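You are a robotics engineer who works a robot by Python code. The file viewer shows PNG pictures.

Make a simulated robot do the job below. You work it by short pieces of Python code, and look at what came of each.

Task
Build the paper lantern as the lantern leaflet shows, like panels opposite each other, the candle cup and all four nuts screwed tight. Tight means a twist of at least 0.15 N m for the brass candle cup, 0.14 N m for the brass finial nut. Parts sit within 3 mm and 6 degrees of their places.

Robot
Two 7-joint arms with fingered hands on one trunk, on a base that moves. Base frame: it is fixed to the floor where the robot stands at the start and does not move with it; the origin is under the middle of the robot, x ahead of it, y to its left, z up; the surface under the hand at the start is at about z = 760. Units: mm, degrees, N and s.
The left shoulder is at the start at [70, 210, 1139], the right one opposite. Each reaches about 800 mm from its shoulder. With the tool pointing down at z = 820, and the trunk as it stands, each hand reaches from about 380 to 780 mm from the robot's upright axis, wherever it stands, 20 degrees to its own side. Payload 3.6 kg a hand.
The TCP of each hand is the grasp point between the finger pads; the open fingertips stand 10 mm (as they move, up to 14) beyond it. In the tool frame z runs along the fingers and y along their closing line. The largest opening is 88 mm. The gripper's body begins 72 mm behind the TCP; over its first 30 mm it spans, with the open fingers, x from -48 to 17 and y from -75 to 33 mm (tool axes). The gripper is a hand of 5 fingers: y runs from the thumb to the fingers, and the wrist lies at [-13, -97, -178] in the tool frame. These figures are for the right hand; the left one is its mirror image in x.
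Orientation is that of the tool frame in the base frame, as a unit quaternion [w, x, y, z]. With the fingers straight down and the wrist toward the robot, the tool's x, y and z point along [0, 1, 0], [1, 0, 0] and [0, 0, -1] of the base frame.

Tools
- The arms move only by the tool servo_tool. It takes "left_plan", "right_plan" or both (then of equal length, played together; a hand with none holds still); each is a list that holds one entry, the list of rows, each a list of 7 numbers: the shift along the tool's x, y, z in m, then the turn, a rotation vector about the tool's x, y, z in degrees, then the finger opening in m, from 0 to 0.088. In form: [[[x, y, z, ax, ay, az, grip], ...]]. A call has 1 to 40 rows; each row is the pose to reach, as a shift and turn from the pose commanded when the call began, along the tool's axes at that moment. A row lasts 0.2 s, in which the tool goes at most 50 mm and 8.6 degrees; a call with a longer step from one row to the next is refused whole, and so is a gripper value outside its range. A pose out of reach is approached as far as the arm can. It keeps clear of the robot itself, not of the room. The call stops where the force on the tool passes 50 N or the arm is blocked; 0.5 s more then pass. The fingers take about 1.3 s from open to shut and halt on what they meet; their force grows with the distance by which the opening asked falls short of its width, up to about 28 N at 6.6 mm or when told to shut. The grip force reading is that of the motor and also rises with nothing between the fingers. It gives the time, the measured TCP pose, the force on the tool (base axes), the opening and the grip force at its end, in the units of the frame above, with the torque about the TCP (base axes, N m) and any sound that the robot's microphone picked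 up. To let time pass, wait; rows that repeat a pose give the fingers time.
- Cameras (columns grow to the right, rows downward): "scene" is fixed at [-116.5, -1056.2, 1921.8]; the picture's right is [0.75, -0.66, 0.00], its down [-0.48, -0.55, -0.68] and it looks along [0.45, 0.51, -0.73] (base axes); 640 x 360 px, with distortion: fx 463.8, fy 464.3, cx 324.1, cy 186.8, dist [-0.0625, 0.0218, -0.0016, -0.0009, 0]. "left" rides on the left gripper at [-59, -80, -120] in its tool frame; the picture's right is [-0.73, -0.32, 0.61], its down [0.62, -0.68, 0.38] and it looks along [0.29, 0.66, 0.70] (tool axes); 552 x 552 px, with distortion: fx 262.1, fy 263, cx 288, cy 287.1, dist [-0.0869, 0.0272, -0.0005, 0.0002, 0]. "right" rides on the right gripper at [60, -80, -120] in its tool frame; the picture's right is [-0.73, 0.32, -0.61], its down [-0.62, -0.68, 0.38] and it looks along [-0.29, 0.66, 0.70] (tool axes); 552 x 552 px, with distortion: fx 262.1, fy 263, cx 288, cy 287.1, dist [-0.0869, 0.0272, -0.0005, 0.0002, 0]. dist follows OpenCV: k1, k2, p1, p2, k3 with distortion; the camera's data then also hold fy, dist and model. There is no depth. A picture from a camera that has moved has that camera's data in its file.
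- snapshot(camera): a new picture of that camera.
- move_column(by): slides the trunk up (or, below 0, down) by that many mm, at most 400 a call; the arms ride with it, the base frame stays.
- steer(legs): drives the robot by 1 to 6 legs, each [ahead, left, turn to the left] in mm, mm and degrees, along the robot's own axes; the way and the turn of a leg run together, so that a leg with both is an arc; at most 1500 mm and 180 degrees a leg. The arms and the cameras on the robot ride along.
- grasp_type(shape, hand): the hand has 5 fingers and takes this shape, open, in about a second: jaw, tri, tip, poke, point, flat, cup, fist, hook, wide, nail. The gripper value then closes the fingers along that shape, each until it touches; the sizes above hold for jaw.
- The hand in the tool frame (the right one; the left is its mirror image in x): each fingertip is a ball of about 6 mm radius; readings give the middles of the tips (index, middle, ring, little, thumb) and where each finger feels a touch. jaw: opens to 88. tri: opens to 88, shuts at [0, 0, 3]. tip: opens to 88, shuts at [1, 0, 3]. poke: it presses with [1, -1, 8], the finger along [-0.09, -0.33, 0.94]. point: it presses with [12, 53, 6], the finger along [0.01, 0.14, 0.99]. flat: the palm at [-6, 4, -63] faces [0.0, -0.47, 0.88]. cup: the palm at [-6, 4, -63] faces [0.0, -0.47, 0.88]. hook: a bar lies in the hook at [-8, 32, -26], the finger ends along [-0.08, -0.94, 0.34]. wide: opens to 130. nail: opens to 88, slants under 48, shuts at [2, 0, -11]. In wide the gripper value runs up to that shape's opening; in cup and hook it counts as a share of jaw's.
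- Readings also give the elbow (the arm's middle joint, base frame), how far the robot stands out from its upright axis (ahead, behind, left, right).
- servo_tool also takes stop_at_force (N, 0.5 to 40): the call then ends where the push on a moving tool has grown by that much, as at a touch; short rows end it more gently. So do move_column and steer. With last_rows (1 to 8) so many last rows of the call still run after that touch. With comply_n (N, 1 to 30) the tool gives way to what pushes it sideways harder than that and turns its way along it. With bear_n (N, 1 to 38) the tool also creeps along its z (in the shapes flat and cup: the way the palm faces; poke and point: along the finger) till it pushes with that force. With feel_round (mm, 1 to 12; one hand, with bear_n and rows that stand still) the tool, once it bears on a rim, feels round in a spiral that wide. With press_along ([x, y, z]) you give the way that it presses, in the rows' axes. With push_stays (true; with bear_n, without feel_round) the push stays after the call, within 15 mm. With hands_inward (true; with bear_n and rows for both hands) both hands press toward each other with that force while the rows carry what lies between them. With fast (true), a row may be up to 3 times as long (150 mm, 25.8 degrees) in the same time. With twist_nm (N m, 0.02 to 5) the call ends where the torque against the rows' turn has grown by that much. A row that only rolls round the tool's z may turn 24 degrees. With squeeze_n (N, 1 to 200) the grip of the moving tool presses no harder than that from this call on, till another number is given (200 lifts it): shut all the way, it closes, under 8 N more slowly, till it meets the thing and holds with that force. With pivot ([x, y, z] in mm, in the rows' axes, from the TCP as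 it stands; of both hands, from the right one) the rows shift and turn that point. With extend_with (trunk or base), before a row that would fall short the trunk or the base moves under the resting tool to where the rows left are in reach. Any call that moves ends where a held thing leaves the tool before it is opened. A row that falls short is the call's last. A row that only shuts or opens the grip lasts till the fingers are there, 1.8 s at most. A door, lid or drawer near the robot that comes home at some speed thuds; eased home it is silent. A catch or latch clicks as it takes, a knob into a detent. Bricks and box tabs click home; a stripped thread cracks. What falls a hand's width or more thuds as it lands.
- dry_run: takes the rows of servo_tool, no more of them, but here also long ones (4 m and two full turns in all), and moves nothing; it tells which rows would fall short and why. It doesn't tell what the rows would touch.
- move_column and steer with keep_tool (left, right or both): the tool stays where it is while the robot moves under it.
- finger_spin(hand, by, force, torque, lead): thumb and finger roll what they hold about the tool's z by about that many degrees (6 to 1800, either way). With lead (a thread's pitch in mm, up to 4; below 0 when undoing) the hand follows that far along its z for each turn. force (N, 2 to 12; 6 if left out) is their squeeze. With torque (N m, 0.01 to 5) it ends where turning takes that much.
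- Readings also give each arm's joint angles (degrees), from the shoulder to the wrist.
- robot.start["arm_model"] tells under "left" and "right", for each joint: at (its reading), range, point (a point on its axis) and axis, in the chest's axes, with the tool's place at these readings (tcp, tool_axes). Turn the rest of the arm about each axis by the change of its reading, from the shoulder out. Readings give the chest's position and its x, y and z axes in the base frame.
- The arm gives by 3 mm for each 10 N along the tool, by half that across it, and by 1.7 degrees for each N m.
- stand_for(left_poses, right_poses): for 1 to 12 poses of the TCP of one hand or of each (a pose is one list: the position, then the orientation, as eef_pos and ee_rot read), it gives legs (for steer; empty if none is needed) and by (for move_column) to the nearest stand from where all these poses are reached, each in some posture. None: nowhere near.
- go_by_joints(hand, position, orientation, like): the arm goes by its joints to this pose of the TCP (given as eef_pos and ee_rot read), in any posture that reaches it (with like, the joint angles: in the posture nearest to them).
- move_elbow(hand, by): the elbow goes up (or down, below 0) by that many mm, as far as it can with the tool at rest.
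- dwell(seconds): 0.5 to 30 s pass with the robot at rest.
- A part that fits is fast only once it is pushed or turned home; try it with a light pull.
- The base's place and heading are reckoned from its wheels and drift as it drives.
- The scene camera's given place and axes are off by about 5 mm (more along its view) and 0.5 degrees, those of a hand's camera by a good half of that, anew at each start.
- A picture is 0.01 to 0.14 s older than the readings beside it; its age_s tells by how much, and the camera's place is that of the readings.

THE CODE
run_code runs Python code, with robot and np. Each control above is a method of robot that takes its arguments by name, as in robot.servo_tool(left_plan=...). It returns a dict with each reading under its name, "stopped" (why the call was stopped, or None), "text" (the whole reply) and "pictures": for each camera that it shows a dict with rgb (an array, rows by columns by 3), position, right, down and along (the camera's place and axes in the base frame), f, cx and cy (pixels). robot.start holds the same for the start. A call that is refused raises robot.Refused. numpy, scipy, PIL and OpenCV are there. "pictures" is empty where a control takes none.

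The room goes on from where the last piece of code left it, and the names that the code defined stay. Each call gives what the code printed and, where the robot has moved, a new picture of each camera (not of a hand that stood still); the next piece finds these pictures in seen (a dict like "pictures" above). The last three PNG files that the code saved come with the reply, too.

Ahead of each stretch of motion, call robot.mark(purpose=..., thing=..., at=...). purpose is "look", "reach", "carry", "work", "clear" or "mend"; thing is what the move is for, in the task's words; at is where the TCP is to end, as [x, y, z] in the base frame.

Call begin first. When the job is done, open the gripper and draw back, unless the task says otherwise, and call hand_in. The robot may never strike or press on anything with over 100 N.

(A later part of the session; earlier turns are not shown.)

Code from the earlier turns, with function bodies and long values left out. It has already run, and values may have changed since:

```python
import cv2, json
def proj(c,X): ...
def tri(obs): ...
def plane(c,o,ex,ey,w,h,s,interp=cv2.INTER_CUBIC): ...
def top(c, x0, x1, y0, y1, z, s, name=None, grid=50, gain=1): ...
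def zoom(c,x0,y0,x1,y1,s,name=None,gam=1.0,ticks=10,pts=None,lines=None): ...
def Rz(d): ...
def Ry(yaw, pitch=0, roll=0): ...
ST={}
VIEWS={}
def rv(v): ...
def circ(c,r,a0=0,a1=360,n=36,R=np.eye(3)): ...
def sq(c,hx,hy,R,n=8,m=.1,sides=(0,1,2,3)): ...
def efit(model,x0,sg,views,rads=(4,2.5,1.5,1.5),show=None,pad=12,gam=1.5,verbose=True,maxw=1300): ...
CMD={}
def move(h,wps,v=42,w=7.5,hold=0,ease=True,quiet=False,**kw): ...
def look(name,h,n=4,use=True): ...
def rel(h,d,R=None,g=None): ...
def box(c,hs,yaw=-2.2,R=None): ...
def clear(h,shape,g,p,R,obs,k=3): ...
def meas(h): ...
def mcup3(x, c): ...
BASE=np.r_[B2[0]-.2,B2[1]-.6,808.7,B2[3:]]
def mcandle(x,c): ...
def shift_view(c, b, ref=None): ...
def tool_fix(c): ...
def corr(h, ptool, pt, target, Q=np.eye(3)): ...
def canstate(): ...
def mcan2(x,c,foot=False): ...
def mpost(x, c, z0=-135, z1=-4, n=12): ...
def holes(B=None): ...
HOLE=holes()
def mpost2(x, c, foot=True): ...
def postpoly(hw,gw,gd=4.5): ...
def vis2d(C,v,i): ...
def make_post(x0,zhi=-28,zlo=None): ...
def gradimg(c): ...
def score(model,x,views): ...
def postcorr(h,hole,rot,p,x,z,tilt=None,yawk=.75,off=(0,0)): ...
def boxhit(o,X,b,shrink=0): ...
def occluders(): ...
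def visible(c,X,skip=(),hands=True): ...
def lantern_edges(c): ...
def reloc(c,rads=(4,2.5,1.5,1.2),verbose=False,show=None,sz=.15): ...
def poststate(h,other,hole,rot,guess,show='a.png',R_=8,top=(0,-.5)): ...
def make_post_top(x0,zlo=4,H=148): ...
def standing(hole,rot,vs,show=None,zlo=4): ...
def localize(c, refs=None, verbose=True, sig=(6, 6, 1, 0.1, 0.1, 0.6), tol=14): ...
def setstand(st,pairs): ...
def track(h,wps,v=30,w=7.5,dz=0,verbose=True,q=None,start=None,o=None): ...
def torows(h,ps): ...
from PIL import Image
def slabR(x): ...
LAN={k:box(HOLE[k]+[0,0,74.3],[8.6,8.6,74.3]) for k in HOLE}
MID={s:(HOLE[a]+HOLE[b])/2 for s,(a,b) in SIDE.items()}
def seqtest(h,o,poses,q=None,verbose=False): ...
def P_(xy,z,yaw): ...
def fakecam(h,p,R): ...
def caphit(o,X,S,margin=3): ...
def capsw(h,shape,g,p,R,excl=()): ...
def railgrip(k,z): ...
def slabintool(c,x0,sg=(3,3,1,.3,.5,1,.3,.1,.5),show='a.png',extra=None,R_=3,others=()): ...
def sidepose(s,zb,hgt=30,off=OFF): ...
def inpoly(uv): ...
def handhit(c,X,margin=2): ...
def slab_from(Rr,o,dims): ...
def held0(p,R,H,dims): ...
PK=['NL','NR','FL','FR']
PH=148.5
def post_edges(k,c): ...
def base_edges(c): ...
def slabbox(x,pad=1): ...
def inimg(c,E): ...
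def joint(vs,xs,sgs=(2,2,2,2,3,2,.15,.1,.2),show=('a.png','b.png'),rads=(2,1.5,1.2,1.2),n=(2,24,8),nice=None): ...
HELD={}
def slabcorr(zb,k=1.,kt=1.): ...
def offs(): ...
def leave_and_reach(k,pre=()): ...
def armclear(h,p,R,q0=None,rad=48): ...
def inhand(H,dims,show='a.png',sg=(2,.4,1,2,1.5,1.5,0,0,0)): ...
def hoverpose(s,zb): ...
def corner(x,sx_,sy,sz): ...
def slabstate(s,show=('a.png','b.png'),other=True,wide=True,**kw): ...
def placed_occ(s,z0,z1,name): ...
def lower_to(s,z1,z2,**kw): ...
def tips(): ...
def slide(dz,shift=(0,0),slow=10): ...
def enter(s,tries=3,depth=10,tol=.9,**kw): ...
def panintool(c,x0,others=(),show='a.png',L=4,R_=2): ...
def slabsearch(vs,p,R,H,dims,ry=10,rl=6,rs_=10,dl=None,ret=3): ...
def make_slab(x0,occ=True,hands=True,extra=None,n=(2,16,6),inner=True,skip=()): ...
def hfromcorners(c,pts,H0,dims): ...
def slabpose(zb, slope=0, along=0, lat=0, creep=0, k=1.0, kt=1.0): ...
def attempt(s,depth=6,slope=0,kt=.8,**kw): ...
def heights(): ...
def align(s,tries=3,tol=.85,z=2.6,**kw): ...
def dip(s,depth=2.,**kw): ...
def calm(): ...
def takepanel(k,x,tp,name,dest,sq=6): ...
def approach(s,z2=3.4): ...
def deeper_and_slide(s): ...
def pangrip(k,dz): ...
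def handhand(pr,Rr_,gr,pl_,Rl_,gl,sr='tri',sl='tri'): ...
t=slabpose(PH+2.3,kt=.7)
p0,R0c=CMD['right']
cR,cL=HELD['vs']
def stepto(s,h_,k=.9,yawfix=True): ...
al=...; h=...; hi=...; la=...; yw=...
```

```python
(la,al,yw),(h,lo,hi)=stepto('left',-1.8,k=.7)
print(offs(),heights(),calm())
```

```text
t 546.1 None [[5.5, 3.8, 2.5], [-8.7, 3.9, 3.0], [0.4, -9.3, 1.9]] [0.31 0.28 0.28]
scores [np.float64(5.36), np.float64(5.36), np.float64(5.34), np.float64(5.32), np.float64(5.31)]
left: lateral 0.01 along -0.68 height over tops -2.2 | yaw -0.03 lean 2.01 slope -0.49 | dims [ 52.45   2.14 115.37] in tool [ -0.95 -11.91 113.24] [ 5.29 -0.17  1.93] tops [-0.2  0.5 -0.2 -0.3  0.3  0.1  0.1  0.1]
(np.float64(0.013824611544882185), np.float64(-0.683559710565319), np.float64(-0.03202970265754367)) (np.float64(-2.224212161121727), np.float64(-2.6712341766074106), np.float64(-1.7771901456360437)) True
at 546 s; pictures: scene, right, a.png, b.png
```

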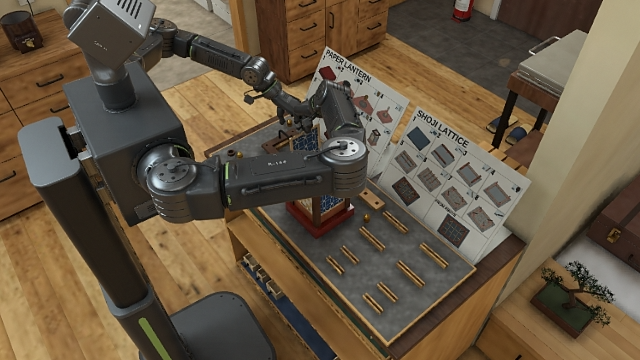

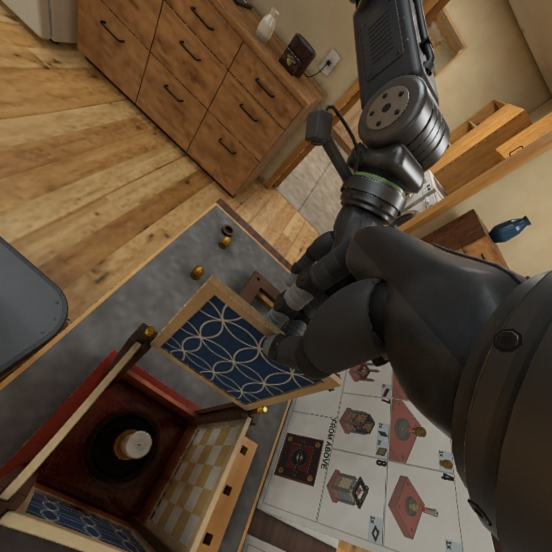

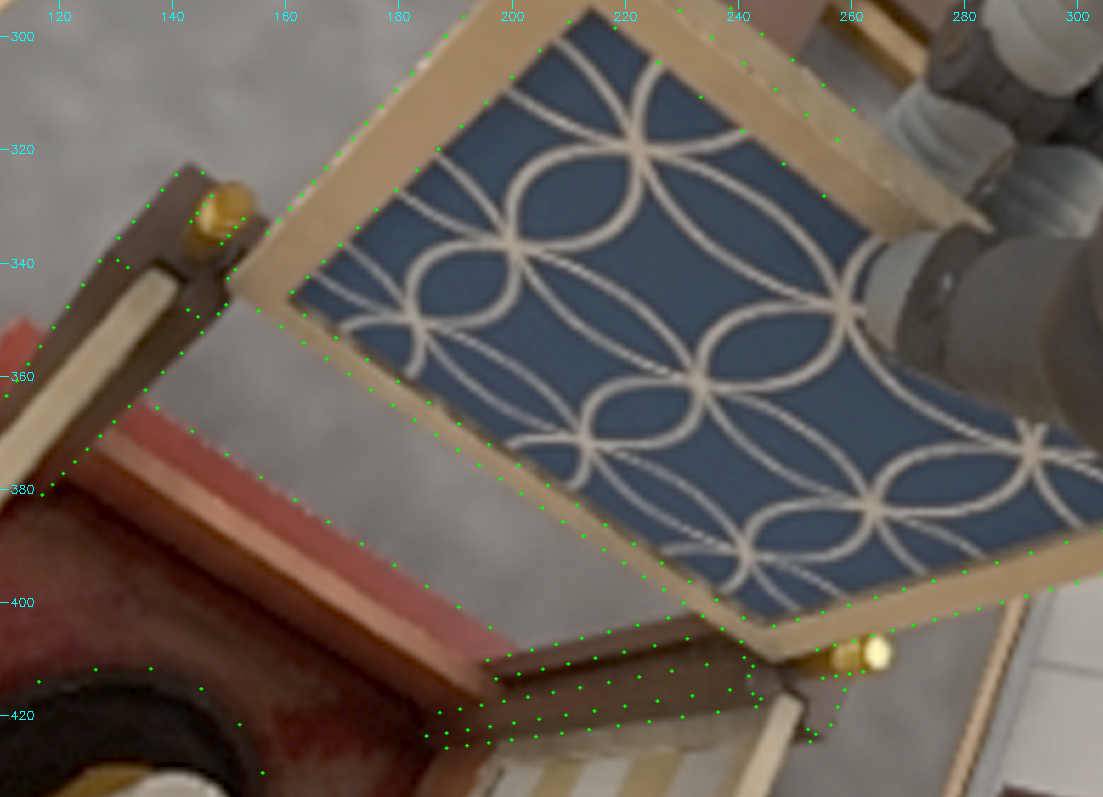

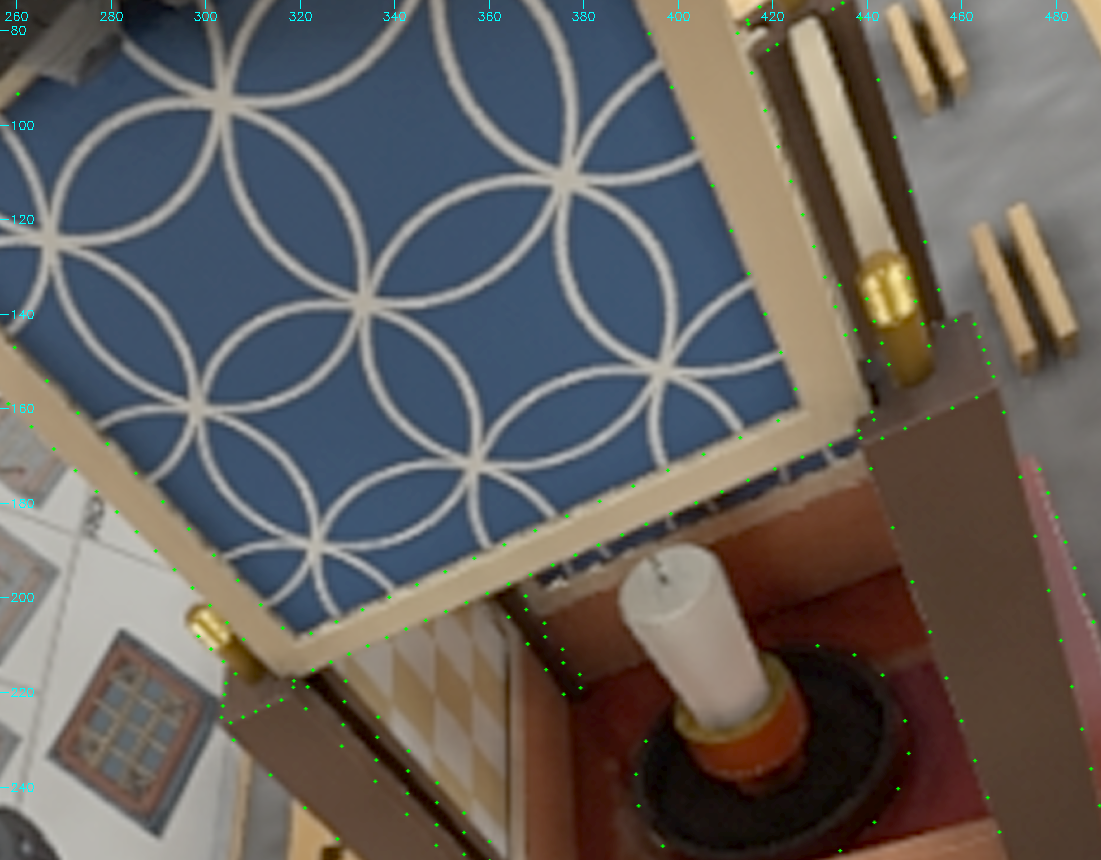

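```python
t=slabpose(PH-9,kt=.75);print(t[0]-CMD['right'][0])
p0,R0c=CMD['right']
r=move('right',[(p0+[0,0,-2.5],R0c),t],v=2.5,w=1,ease=False,stop_at_force=2);print(tips().tolist())
slabstate('left',ry=4,rl=3,rs_=4);h,lo,hi=heights();la,al,yw=offs()
if r['stopped'] or not calm() or hi>-4: print('CHECK')
else:
    xs=HELD['x'];topc=xs[:3]+slabR(xs)[:,2]*115.5-HELD['mid'];print('top offset',topc)
    r=slide(PH+h-33,-topc[:2]*.7,slow=8);print(tips().tolist())
```

```text
[-0.09 -3.   -6.67]
t 547.3 stopped: None {}
right pos [ 496.99 -277.57 1065.04] dcmd [0.7  1.58 2.74] drot [-0.22  0.22 -0.12] F [-0.2, -0.2, 0.0] M [0.01, -0.02, 0.0] w 2.0 gf 6.1 
   q [87.7, 27.1, -98.2, 91.0, 116.6, -48.3, -46.4] elbow [319.6, -613.4, 1283.6]
  | right_touch: [[6.4, -0.1, 3.0], [-6.6, 0.0, 3.0], -, -, [-1.4, -5.2, 1.8]]
  | right joints allow a turn about the tool's z of: [20.0, -50.0]
[[5.5, 3.8, 2.5], [-8.7, 3.9, 3.0], [0.4, -9.3, 1.9]]
scores [np.float64(5.24), np.float64(5.21), np.float64(5.17), np.float64(5.16), np.float64(4.4)]
left: lateral -0.08 along -0.67 height over tops -8.0 | yaw 0.08 lean 0.69 slope -0.17 | dims [ 52.44   2.14 115.43] in tool [ -1.51 -11.31 113.72] [ 5.12 -0.28  1.95] tops [-0.3  0.2 -0.1 -0.2  0.3  0.1  0.1  0.3]
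top offset [  0.38   1.3  115.49]
t 552.0 stopped: None {}
right pos [ 496.41 -279.76  959.64] dcmd [0.39 0.3  0.89] drot [-0.22  0.22 -0.12] F [-0.2, -0.5, 0.6] M [0.01, 0.02, -0.01] w 2.4 gf 6.1 
   q [76.3, 24.3, -100.9, 83.5, 113.5, -42.2, -55.2] elbow [318.7, -600.7, 1227.4]
  | right_touch: [[7.7, 0.0, 2.8], [-8.1, 0.4, 3.3], -, -, [0.0, -4.7, 1.9]]
  | right joints allow a turn about the tool's z of: [20.0, -60.0]
t 553.6 stopped: stopped in row 5 (right hand): the force on the tool changed by as much as was asked; the commanded pose now lies on the row's line, as far along as the tool got {}
right pos [ 496.01 -280.26  957.04] dcmd [-0.01 -0.2   0.  ] drot [-0.22  0.22 -0.12] F [1.0, -0.3, 1.0] M [-0.01, -0.02, 0.01] w 2.5 gf 6.1 
   q [75.8, 24.2, -100.7, 83.2, 113.2, -42.1, -55.4] elbow [314.9, -597.6, 1223.0]
  | right_touch: [[7.6, -1.3, 3.3], [-8.4, -0.6, 2.9], -, -, [-0.2, -5.8, 1.8]]
  | right joints allow a turn about the tool's z of: [20.0, -60.0]
  | stopped in row 5 (right hand): the force on the tool changed by as much as was asked; the commanded pose now lies on the row's line, as far along as the tool got
[[7.1, 4.7, 3.0], [-8.0, 4.6, 3.6], [0.4, -9.3, 1.9]]
at 554 s; pictures: scene, right, a.png, b.png
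```

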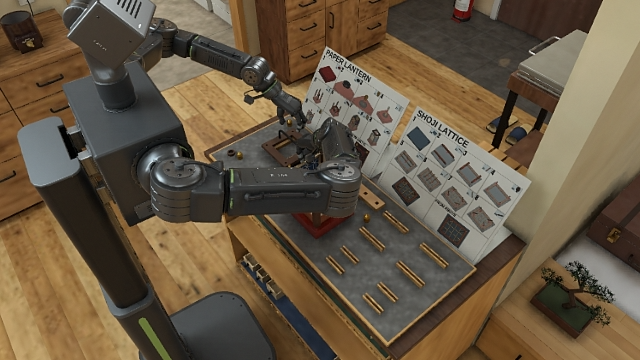

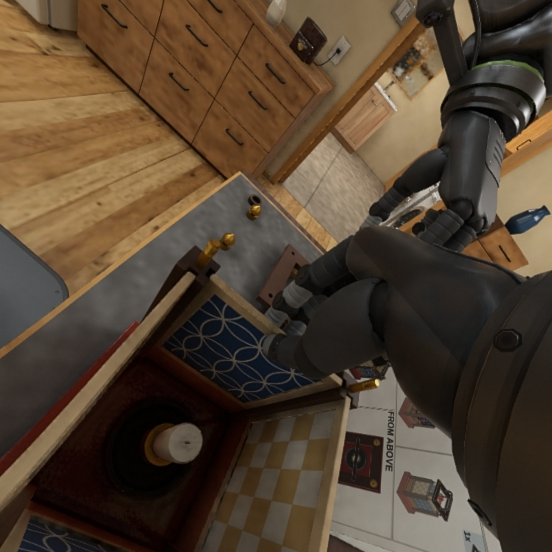

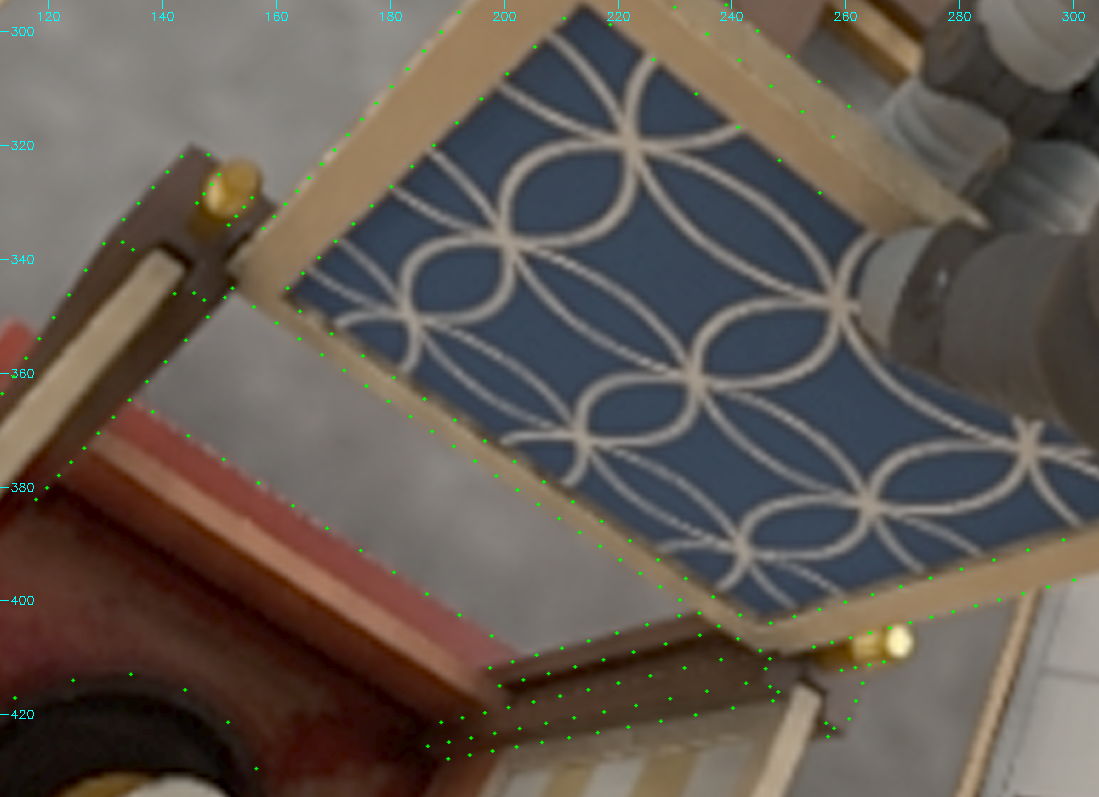

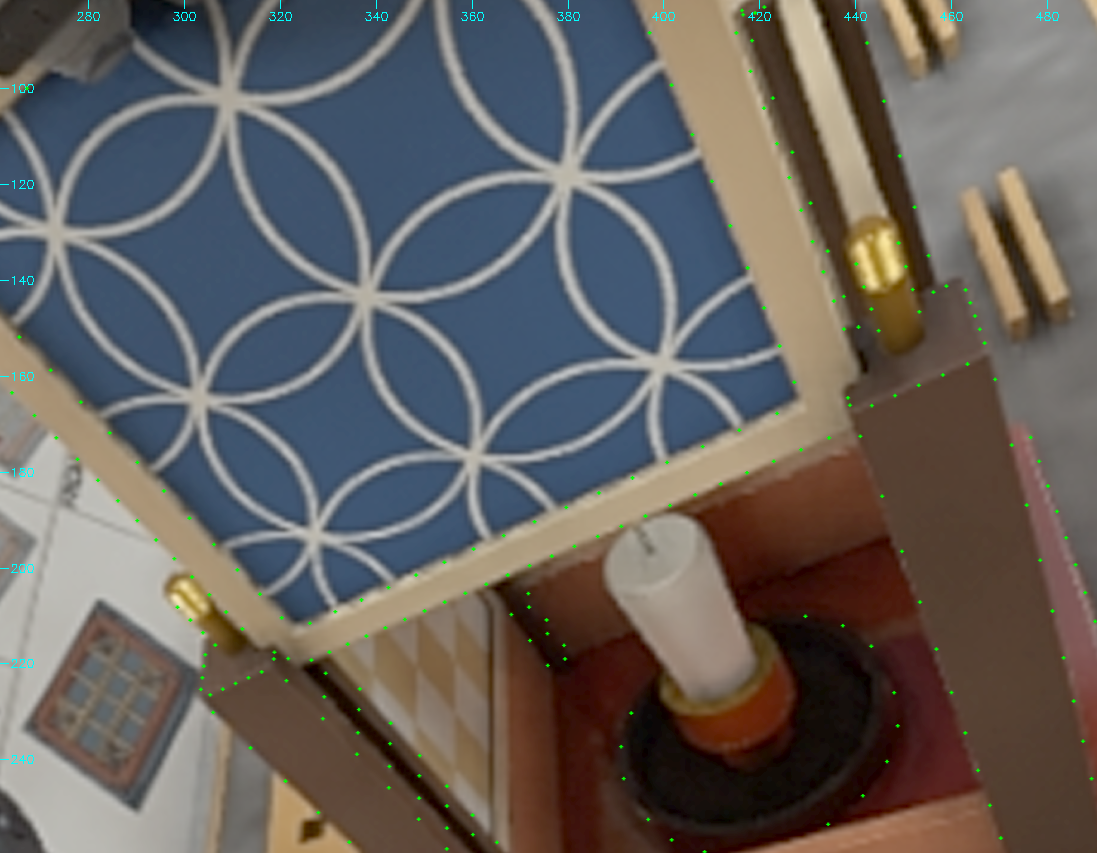

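```python
placed_occ('left',33,148,'p_left')
cL=look('L26','left');cR=look('R36','right')
Image.fromarray(cL['rgb']).resize((1104,1104),Image.BICUBIC).save('a.png')
print([k for k in VIEWS])
for k in ['L21','L22','L23','L24','L25','L26','R28']:
    if k in VIEWS: c=VIEWS[k];print(k,np.round(c['position']),proj(c,np.array([600,-55,803.])).round())
ims=[top(VIEWS[k],480,740,-170,110,803,2.2,None,gain=1.6) for k in ['L22','L23','L24','L26']]
Image.fromarray(np.vstack([np.hstack(ims[:2]),np.hstack(ims[2:])])).save('b.png')
```

```text
['L0', 'R0', 'L1', 'R1', 'Sc', 'Sc1', 'L2', 'Sc2', 'L3', 'L4', 'L5', 'L6', 'L7', 'L8', 'Sc3', 'R2', 'L9', 'Sc4', 'R3', 'R4', 'R5', 'R6', 'L10', 'R7', 'R8', 'R9', 'R10', 'R11', 'Sc5', 'L11', 'R12', 'R13', 'R14', 'R15', 'L12', 'L13', 'L14', 'R16', 'Lx', 'Rx', 'L15', 'R17', 'Sc6', 'L16', 'L17', 'R18', 'tmpleft', 'tmpright', 'R19', 't', 'L18', 'R20', 'Sc7', 'R21', 'L19', 'R22', 'L20', 'tmpr', 'R23', 'L21', 'R24', 'L22', 'R25', 'L23', 'R26', 'L24', 'R27', 'R28', 'L25', 'L26', 'R29', 'L27', 'L28', 'L29', 'R30', 'R31', 'L30', 'L31', 'L32', 'R32', 'L33', 'tmpl', 'L34', 'R33', 'L35', 'L36', 'R34', 'R35', 'R36']
L21 [ 367.  -85. 1225.] [332. 436.]
L22 [ 368.  -85. 1226.] [333. 438.]
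L23 [ 368.  -84. 1166.] [314. 439.]
L24 [ 445. -110. 1098.] [352. 498.]
L25 [ 445. -108. 1097.] [351. 495.]
L26 [ 446. -108. 1097.] [352. 497.]
R28 [ 361. -262. 1134.] [ 67. 158.]
at 554 s; pictures: a.png, b.png
```

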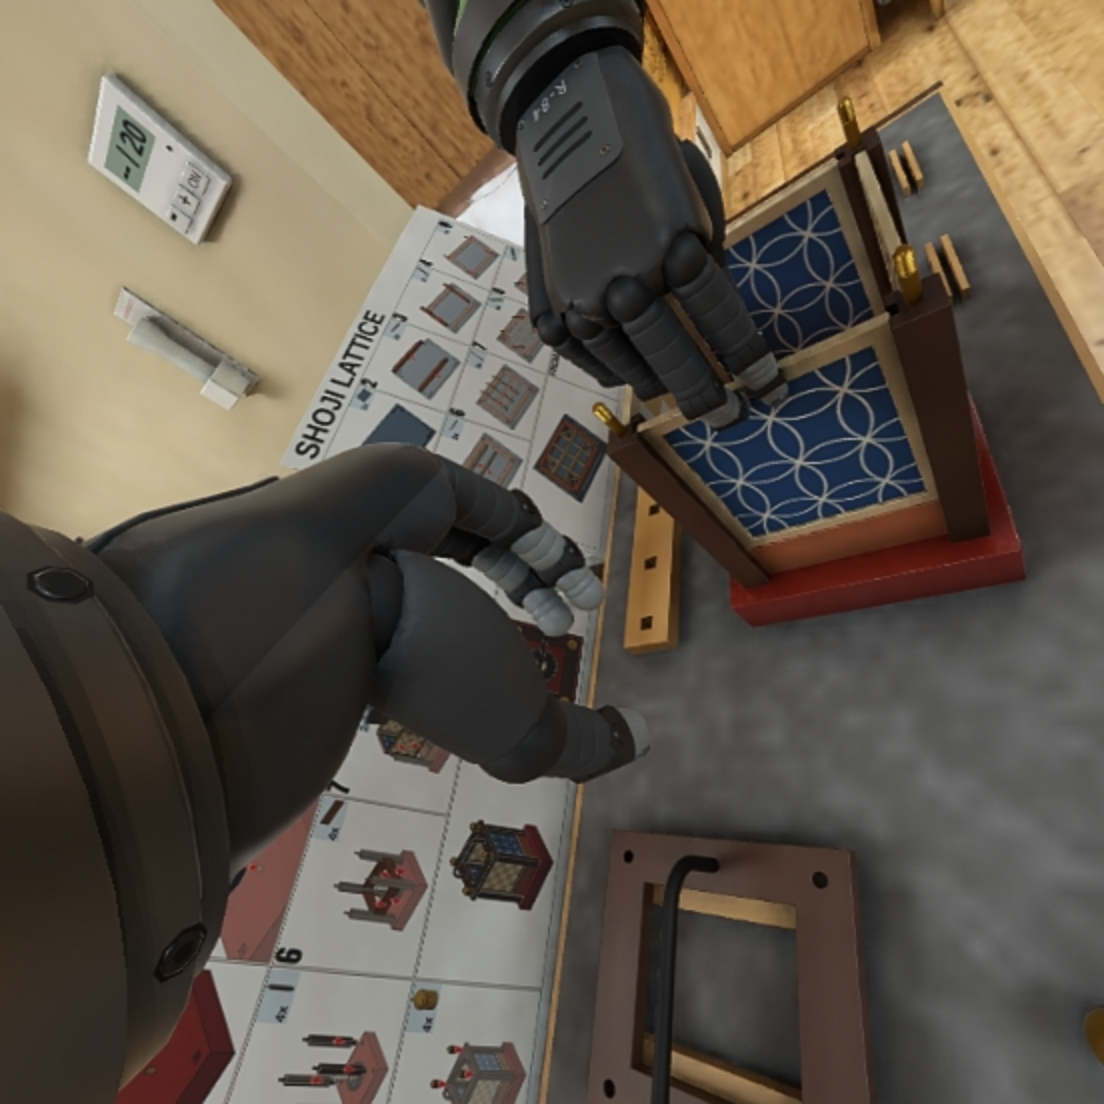

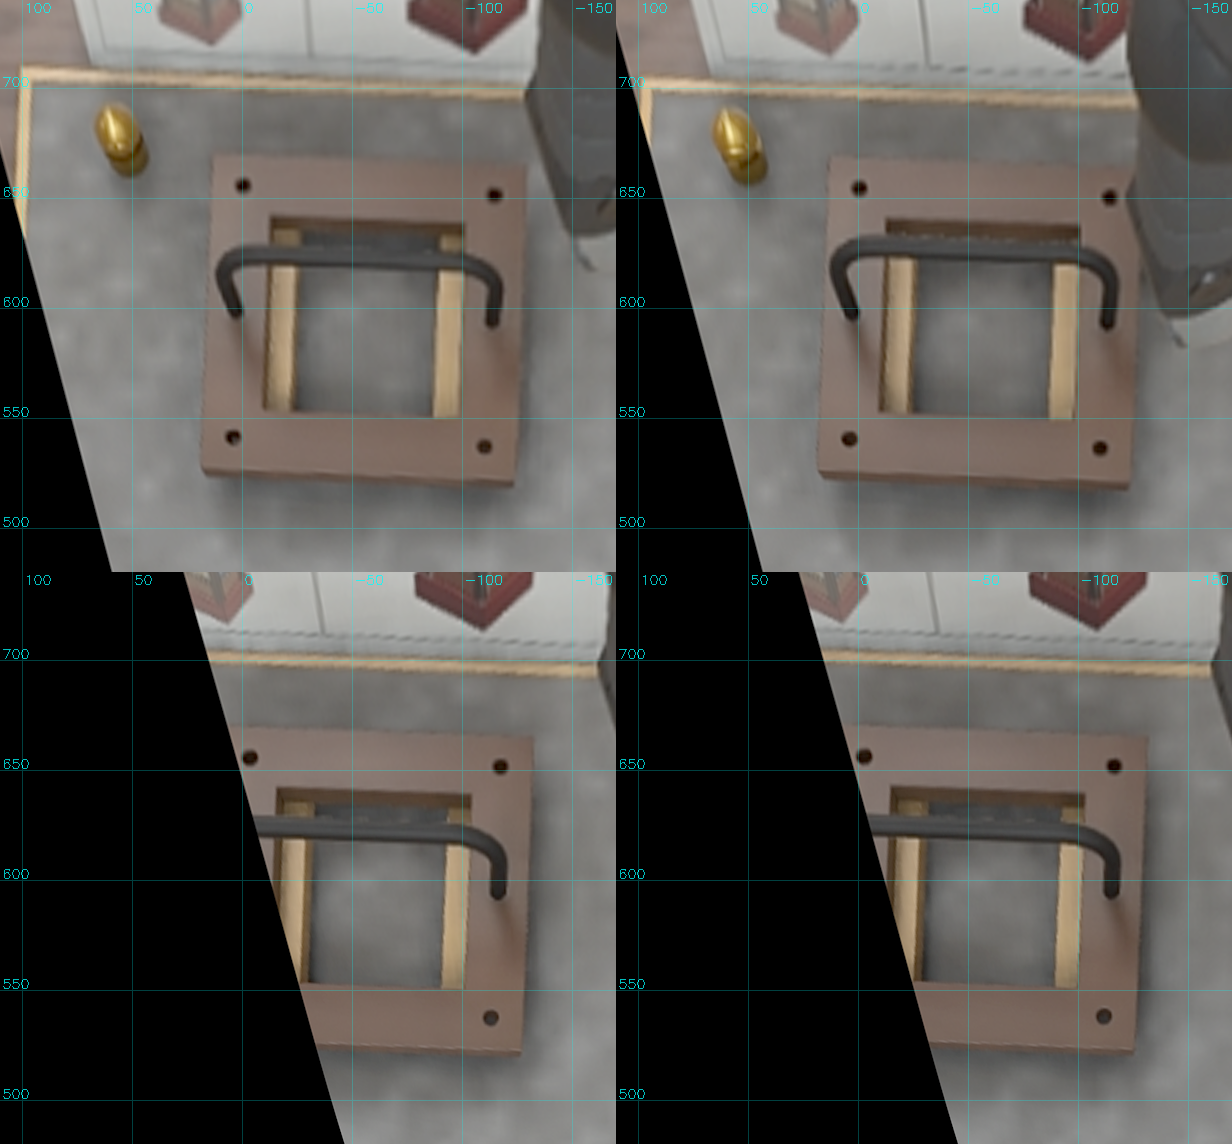

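```python
def lidR(x): return Rz(x[5])@rv([x[3],x[4],0])
def handle_axis(x,n=6):
    # in lid frame: legs, corner arcs, bar
    H,rc,L=x[10],x[12],x[13]
    P=[(0,-L,z) for z in np.linspace(0,H-rc,6)]+[(0,-L+rc-rc*np.cos(a),H-rc+rc*np.sin(a)) for a in np.linspace(0,np.pi/2,6)[1:]]+[(0,y,H) for y in np.linspace(-L+rc,0,8)[1:]]
    P=np.array(P);return np.vstack([P,(P*[1,-1,1])[::-1][1:]])
def lid_edges(x,c):
    R=lidR(x);o=x[:3];v=R.T@(c['position']-o);I=np.eye(3);ho,hi_,th,hr=x[6:10];parts=[];tag=[]
    for i in range(4):
        parts.append(sq([0,0,0],ho,ho,I,14,.05,(i,)));tag+=[('ot',i)]*14
        parts.append(sq([0,0,-th],ho,ho,I,10,.05,(i,)));tag+=[('ob',i)]*10
        parts.append(sq([0,0,0],hi_,hi_,I,9,.08,(i,)));tag+=[('it',i)]*9
        parts.append(sq([0,0,-th],hi_,hi_,I,6,.2,(i,)));tag+=[('ib',i)]*6
    for j,(a,b) in enumerate([(-1,1),(-1,-1),(1,1),(1,-1)]):
        parts.append(circ([a*x[14],b*x[14],0],hr,n=10));tag+=[('h',j)]*10
    A=handle_axis(x);M=(A[1:]+A[:-1])/2;T=np.diff(A,axis=0);T/=np.linalg.norm(T,axis=1)[:,None]
    N=np.cross(T,M-v);N/=np.linalg.norm(N,axis=1)[:,None]
    for s in(-1,1): parts.append(np.c_[M+s*x[11]*N,T]);tag+=[('hd',k) for k in range(len(M))]
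    E=np.vstack(parts);return np.c_[E[:,:3]@R.T+o,E[:,3:]@R.T],tag,E
def make_lid(x0,extra=None,holes=True,handle=True,skip=()):
    x0=np.array(x0,float);masks={}
    def model(x,c):
        E,tag,_=lid_edges(x,c);k=id(c['rgb'])
        if k not in masks:
            E0,_,L=lid_edges(x0,c);R=lidR(x0);v=R.T@(c['position']-x0[:3]);N=np.array([(0,-1),(1,0),(0,1),(-1,0)]);m=np.ones(len(E),bool)
            for n,(t,i) in enumerate(tag):
                if t=='ob': m[n]=N[i]@v[:2]-x0[6]>abs(v[2])*.2
                if t=='ot': d=N[i]@v[:2]-x0[6];m[n]=(d<0 or d>abs(v[2])*.2)
                if t=='ib': m[n]=x0[7]-N[i]@v[:2]>abs(v[2])*.25
                if t=='it': d=x0[7]-N[i]@v[:2];m[n]=(d<0 or d>abs(v[2])*.25)
                if t=='h': m[n]=holes
                if t=='hd': m[n]=handle and 1<=i<=len(handle_axis(x0))-3
            # occlusion by the handle
            A=handle_axis(x0);A=np.vstack([A,(A[1:]+A[:-1])/2]);pa=proj(c,A@R.T+x0[:3]);pe=proj(c,E0[:,:3]);da=np.linalg.norm(A@R.T+x0[:3]-c['position'],axis=1)
            dd=np.linalg.norm(pe[:,None]-pa[None],axis=2)-(x0[11]+1.5)*262/da[None]-1
            m&=~((dd.min(1)<0)&np.array([t!='hd' for t,i in tag]))
            m&=visible(c,E0[:,:3],skip)
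            H,W=c['rgb'].shape[:2];m&=(pe[:,0]>4)&(pe[:,0]<W-5)&(pe[:,1]>4)&(pe[:,1]<H-5)&((E0[:,:3]-c['position'])@c['along']>20)
            if extra is not None: m&=extra(c,E0[:,:3])
            masks[k]=m
        return E[masks[k]]
    return model
LID=np.array([599,-56,798,0,0,-2.2,72,44.5,9,3.3,47,3.5,16,58,58.])
vs=[VIEWS[k] for k in ['L22','L23','R28','L26']]
m=make_lid(LID)
LID=efit(m,LID,(5,5,5,.01,.01,2,2,2,3,.5,8,1,5,2,.01),vs,rads=(6,4,2.5,1.5))
m=make_lid(LID)
LID=efit(m,LID,(5,5,5,.01,.01,2,2,2,3,.5,8,1,5,2,.01),vs,rads=(2.5,1.5),show='a.png')
```

```text
fit [599.67 -55.57 796.89  -0.    -0.    -2.15  72.73  45.17   0.16   3.21  45.25   3.75  22.31  59.63  58.  ] sd [0.11 0.08 0.18 0.01 0.01 0.05 0.07 0.1  0.23 0.08 0.17 0.05 0.53 0.08 0.01] med res 0.38 n 671 / 693
fit [599.71 -55.54 796.85  -0.01  -0.    -2.16  72.73  45.25   0.23   3.2   45.24   3.74  22.43  59.65  58.01] sd [0.11 0.08 0.18 0.01 0.01 0.05 0.07 0.1  0.24 0.09 0.17 0.05 0.48 0.08 0.01] med res 0.38 n 687 / 707
at 554 s; pictures: a.png
```

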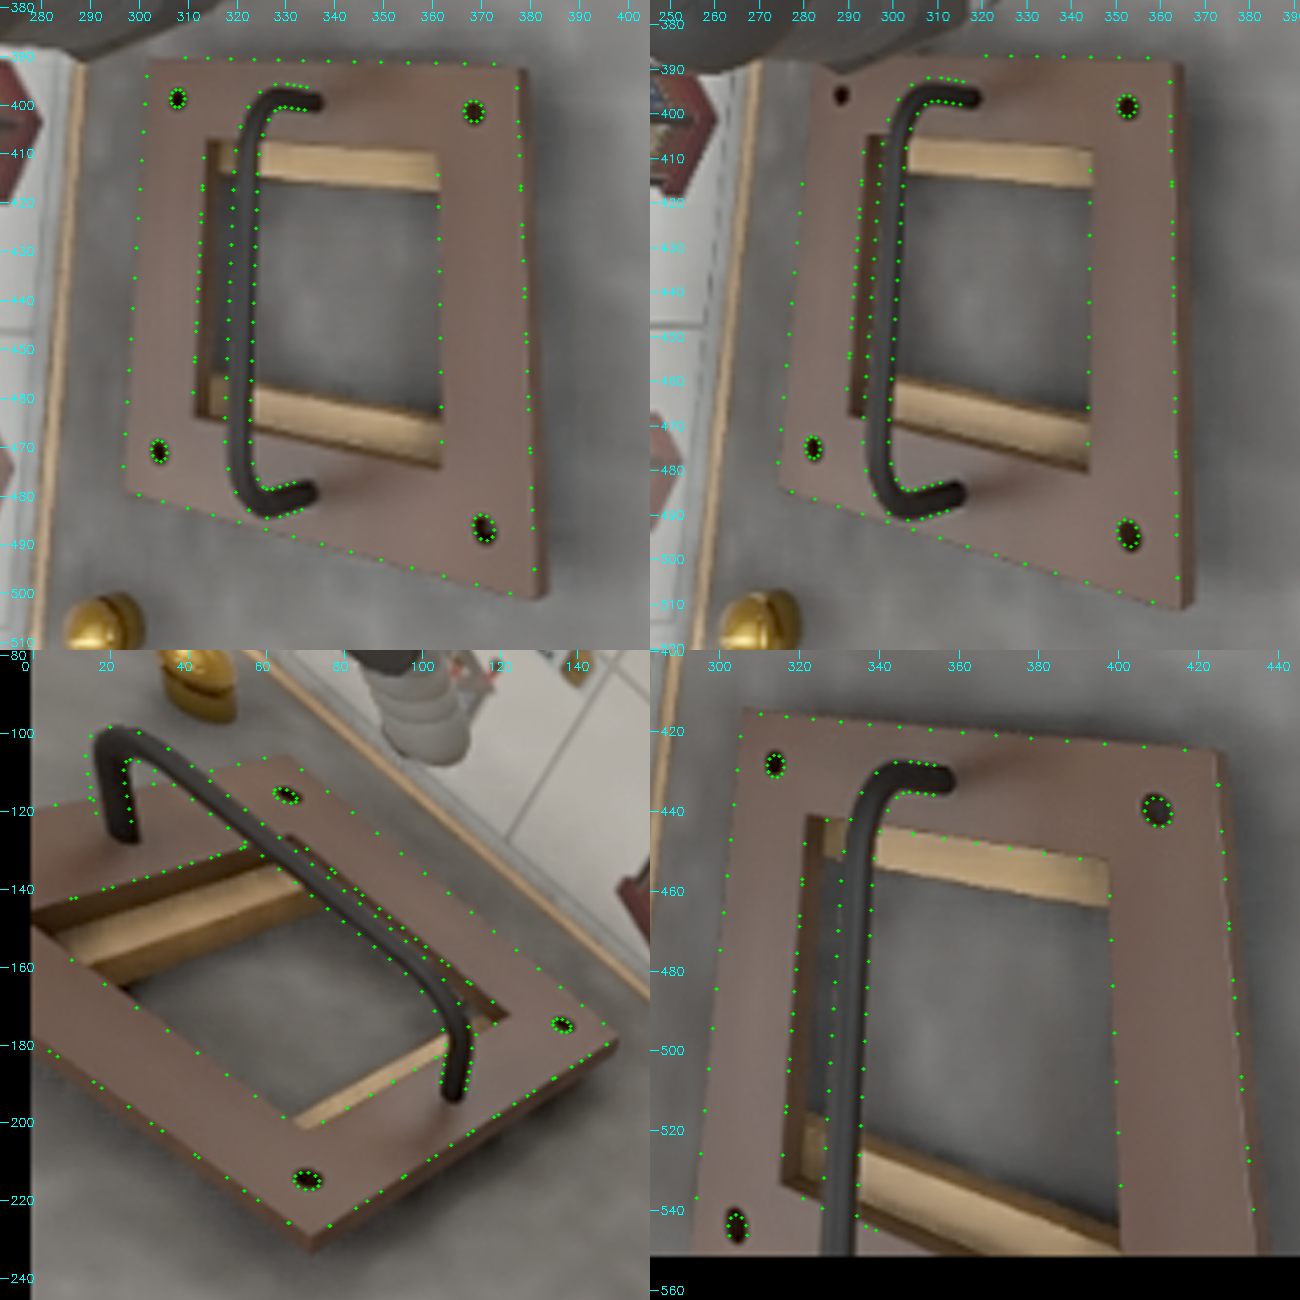

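```python
LID[8]=9.5;LID[9]=3.2;LID[12]=20
vs=[reloc(VIEWS[k]) for k in ['L22','L23','R28','L26']]
m=make_lid(LID)
LID=efit(m,LID,(5,5,5,.01,.01,2,2,2,1,.5,8,1,5,2,.01),vs,rads=(1.6,1.3,1.2),show='a.png')
for c in vs:
    x=efit(m,LID,(5,5,5,.01,.01,2,0,0,0,0,0,0,0,0,0),[c],rads=(2,1.3,1.2),verbose=False);print(x[:6])
```

```text
fit [601.09 -53.19 795.63  -0.01  -0.    -2.13  73.1   45.3   11.16   3.15  46.     3.62  22.76  59.24  58.01] sd [0.12 0.06 0.16 0.01 0.01 0.05 0.07 0.09 0.22 0.08 0.18 0.05 0.44 0.08 0.01] med res 0.31 n 639 / 702
[600.7  -53.25 795.67  -0.01  -0.    -2.3 ]
[600.91 -53.24 794.65  -0.01  -0.    -2.2 ]
[602.15 -53.2  795.51  -0.01  -0.01  -2.37]
[602.31 -53.07 795.62  -0.01  -0.01  -2.37]
at 554 s; pictures: a.png
```

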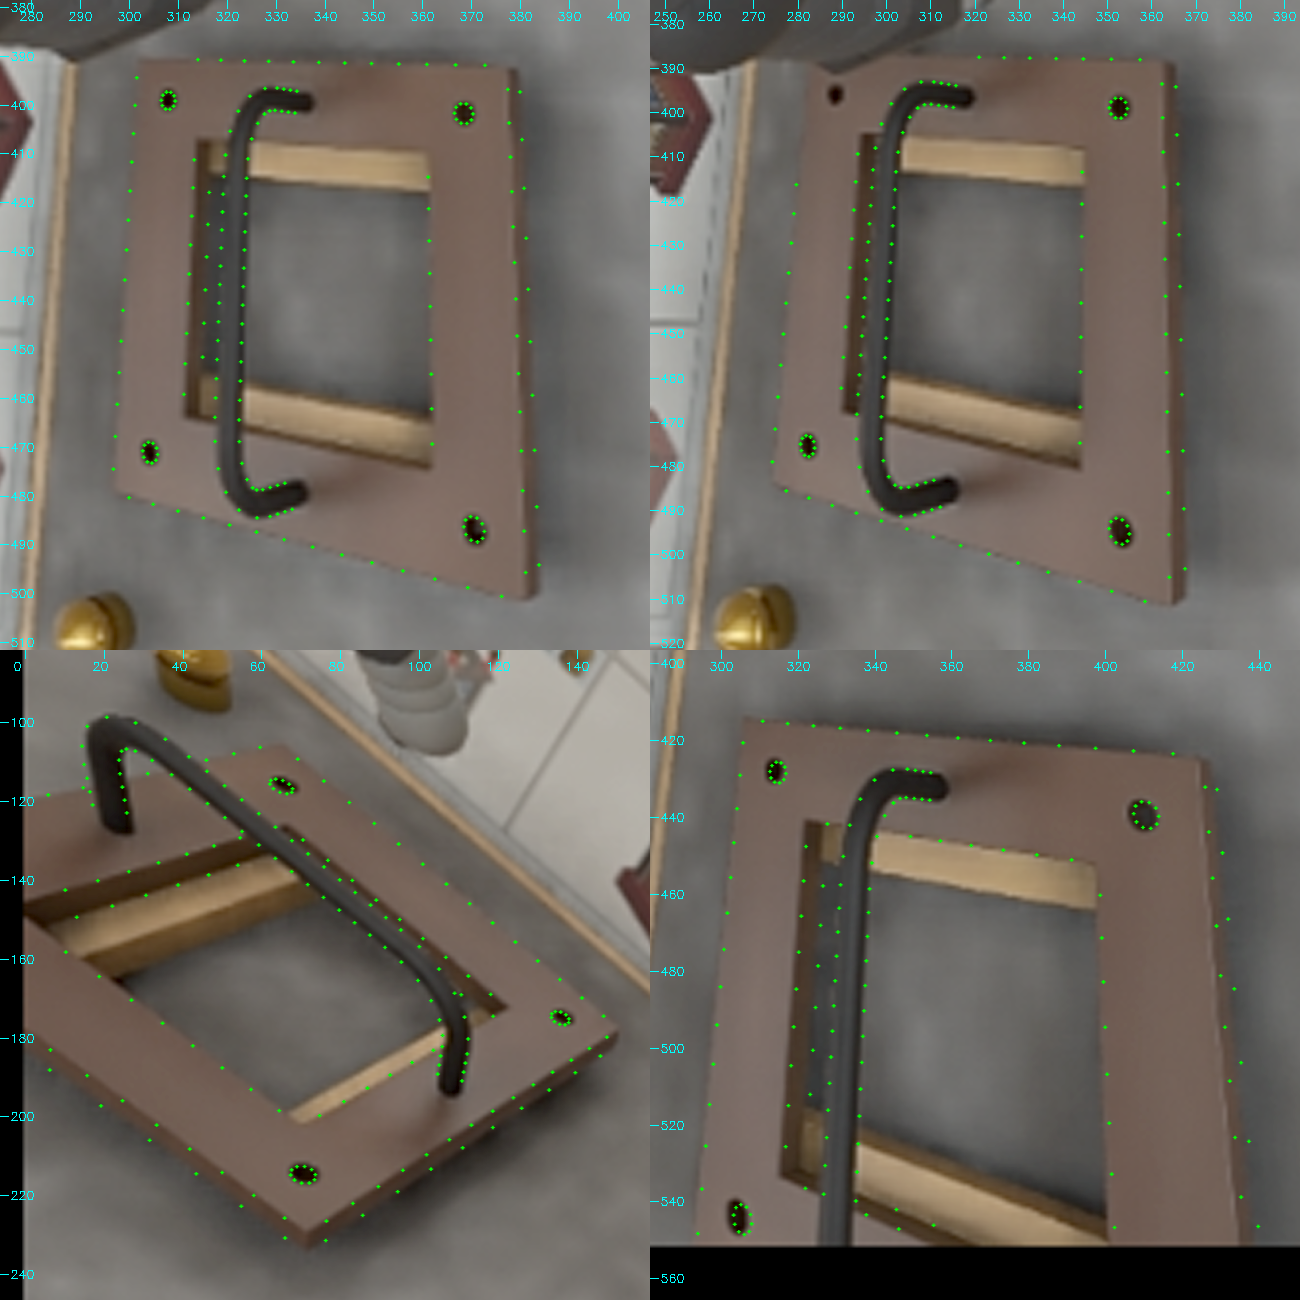

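```python
LID[8]=9;LID[11]=3.4
print(LAN.keys() if isinstance(LAN,dict) else LAN)
ZT=BASE[2]+PH
c=VIEWS['R30']
print([ (k,proj(VIEWS[k],np.array([590,-460,785.])).round(),VIEWS[k]['position'].round()) for k in ['R29','R30','R31','R32','R33','R34','R35']])
ims=[]
for k in ['R30','R31','R33','R34']:
    c=VIEWS[k];u=proj(c,np.array([585,-458,785.]));ims.append(zoom(c,u[0]-30,u[1]-30,u[0]+30,u[1]+30,10,None,1.3))
Image.fromarray(np.vstack([np.hstack(ims[:2]),np.hstack(ims[2:])])).save('a.png')
```

```text
dict_keys(['NL', 'NR', 'FL', 'FR', 'NLs', 'NRs', 'FLs', 'FRs', 'candle', 'wick', 'dish'])
[('R29', array([115.,  71.]), array([ 367., -614.,  953.])), ('R30', array([253., 201.]), array([ 373., -454.,  954.])), ('R31', array([273., 176.]), array([ 318., -454.,  953.])), ('R32', array([  7., 173.]), array([ 462., -623., 1031.])), ('R33', array([ 80., 387.]), array([ 570., -472., 1034.])), ('R34', array([163., 294.]), array([ 472., -466., 1034.])), ('R35', array([-302.,  237.]), array([ 568., -632., 1034.]))]
at 554 s; pictures: a.png
```

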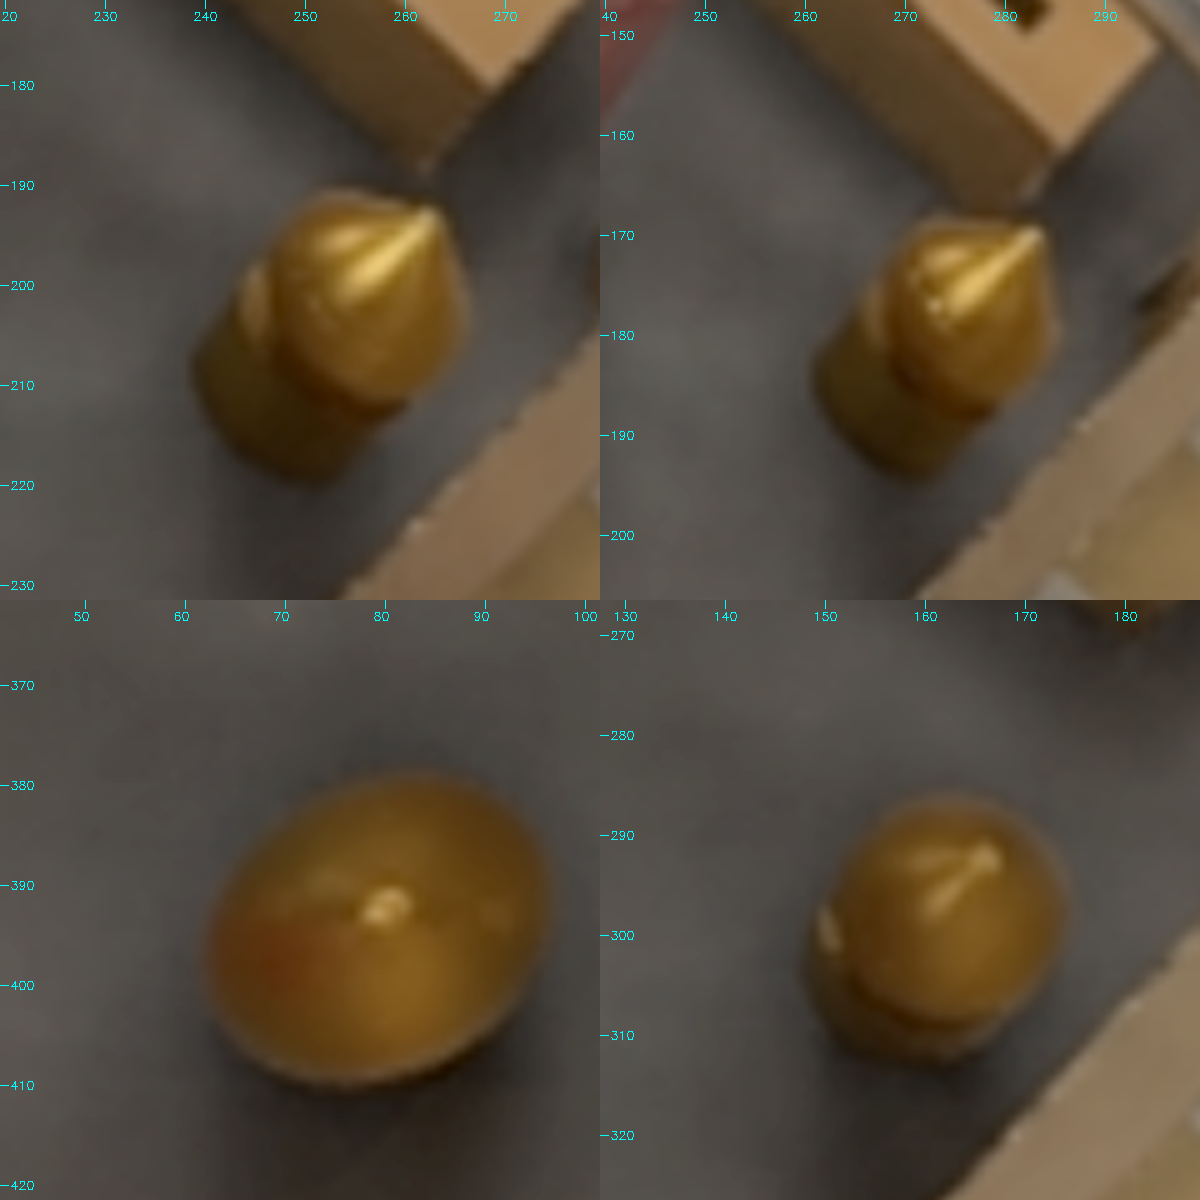

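```python
tipD,res=tri([(VIEWS['R30'],(262.8,192.8)),(VIEWS['R31'],(281.3,169.5)),(VIEWS['R33'],(80.3,392.2)),(VIEWS['R34'],(166,292.2))]);print(tipD,res)
ims=[]
for k in ['R30','R31','R29','R28']:
    c=VIEWS[k];p=tipD if k!='R28' else np.array([690,56,810.]);d=p-c['position'];a=np.degrees(np.arctan2(d[1],d[0]))
    # virtual upright camera looking at the nut
    ctr=np.r_[p[:2],790];al=ctr-c['position'];al/=np.linalg.norm(al);ex=np.cross(al,[0,0,1]);ex/=np.linalg.norm(ex);ey=np.cross(al,ex)
    print(k,'depression',np.degrees(np.arcsin(-al[2])))
    im=plane(c,ctr-25*ex-30*ey,ex,ey,50,60,8);ims.append((255*(im/255.)**(1/1.4)).astype(np.uint8))
Image.fromarray(np.hstack(ims)).save('a.png')
```

```text
[ 585.91 -462.21  801.42] [array([-0.5,  1. ]), array([ 0.6, -0.4]), array([-1.7, -0.7]), array([0.9, 0.1])]
R30 depression 37.57870511713468
R31 depression 31.25922975357192
R29 depression 31.40853047302201
R28 depression 36.917156238722576
at 554 s; pictures: a.png
```

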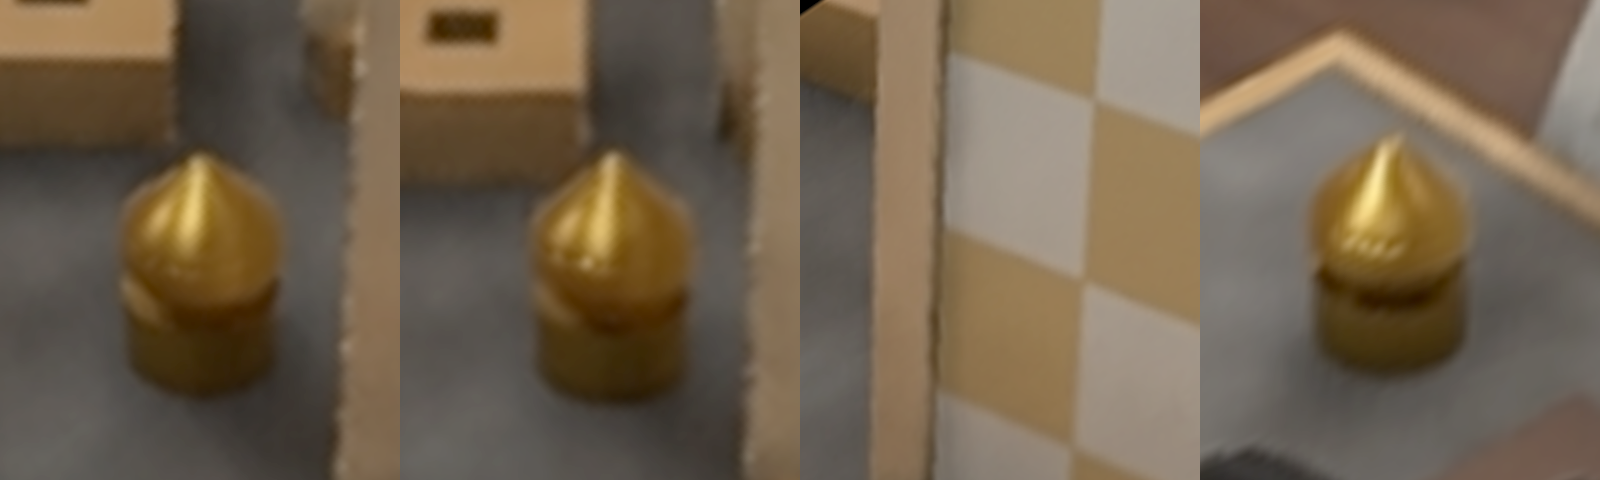

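```python
Rb=Rz(BASE[3]);CEN=np.r_[BASE[:2],ZT]
def lidpts(z): return np.array([CEN+Rb@[a*73,b*73,z] for a in(-1,0,1) for b in(-1,0,1) if a or b])
studs=np.array([HOLE[k]+[0,0,PH+8] for k in PK])
pL=CEN+[0,0,23+9+46];RL=Ry(-2.2)
res=[]
for yaw in (60,70,80,90,100):
  for px in (540,570,600,630):
    for py in (-460,-490,-520):
      for pz in (900,930,960):
        p=np.array([px,py,pz],float);R=Ry(yaw);c=fakecam('right',p,R);X=np.vstack([lidpts(28),studs])
        u=proj(c,X);ins=(u.min(1)>12)&(u.max(1)<540)&((X-c['position'])@c['along']>0)
        hid=caphit(c['position'],X,capsw('right','tri',30,p,R,excl=('cam',)))
        n=(ins&~hid).sum()
        if n>=11:
            cl=clear('right','tri',30,p,R,dict(l=box(np.r_[BASE[:2],890],[78,78,120])),1)[0][0]
            res.append((int(n),yaw,px,py,pz,cl,handhand(p,R,30,pL,RL,7)[0],c['position'].round()))
print(len(res))
for r_ in res:
    if r_[5]>18 and r_[0]==12:
        e,mg,q=track('right',[(np.array(r_[2:5],float),Ry(r_[1]))],verbose=False);print(r_,e,mg)
```

```text
34
(12, 80, 540, -520, 960, 53.6, np.float64(129.1), array([ 469., -590., 1080.])) 0.0 15.5
(12, 80, 570, -490, 960, 22.4, np.float64(111.4), array([ 499., -560., 1080.])) 0.0 14.7
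(12, 80, 570, -520, 960, 52.4, np.float64(138.5), array([ 499., -590., 1080.])) 0.0 12.4
(12, 90, 540, -520, 930, 54.0, np.float64(139.8), array([ 482., -601., 1050.])) 0.0 10.4
(12, 90, 570, -520, 960, 53.3, np.float64(136.7), array([ 512., -601., 1080.])) 0.0 5.9
(12, 90, 600, -490, 960, 29.0, np.float64(122.0), array([ 542., -571., 1080.])) 0.0 2.5
(12, 90, 600, -520, 960, 56.4, np.float64(147.0), array([ 542., -601., 1080.])) 0.0 0.0
(12, 100, 540, -490, 900, 23.5, np.float64(123.8), array([ 497., -580., 1020.])) 0.0 6.9
(12, 100, 540, -520, 900, 53.5, np.float64(150.5), array([ 497., -610., 1020.])) 0.0 4.2
(12, 100, 570, -520, 930, 52.4, np.float64(147.2), array([ 527., -610., 1050.])) 0.0 0.0
(12, 100, 600, -490, 960, 27.7, np.float64(121.5), array([ 557., -580., 1080.])) 5.5 0.1
(12, 100, 600, -520, 960, 56.5, np.float64(146.5), array([ 557., -610., 1080.])) 11.3 0.0
(12, 100, 630, -520, 960, 68.6, np.float64(159.2), array([ 587., -610., 1080.])) 34.4 0.0
at 554 s; pictures: none, as the robot has not moved
```

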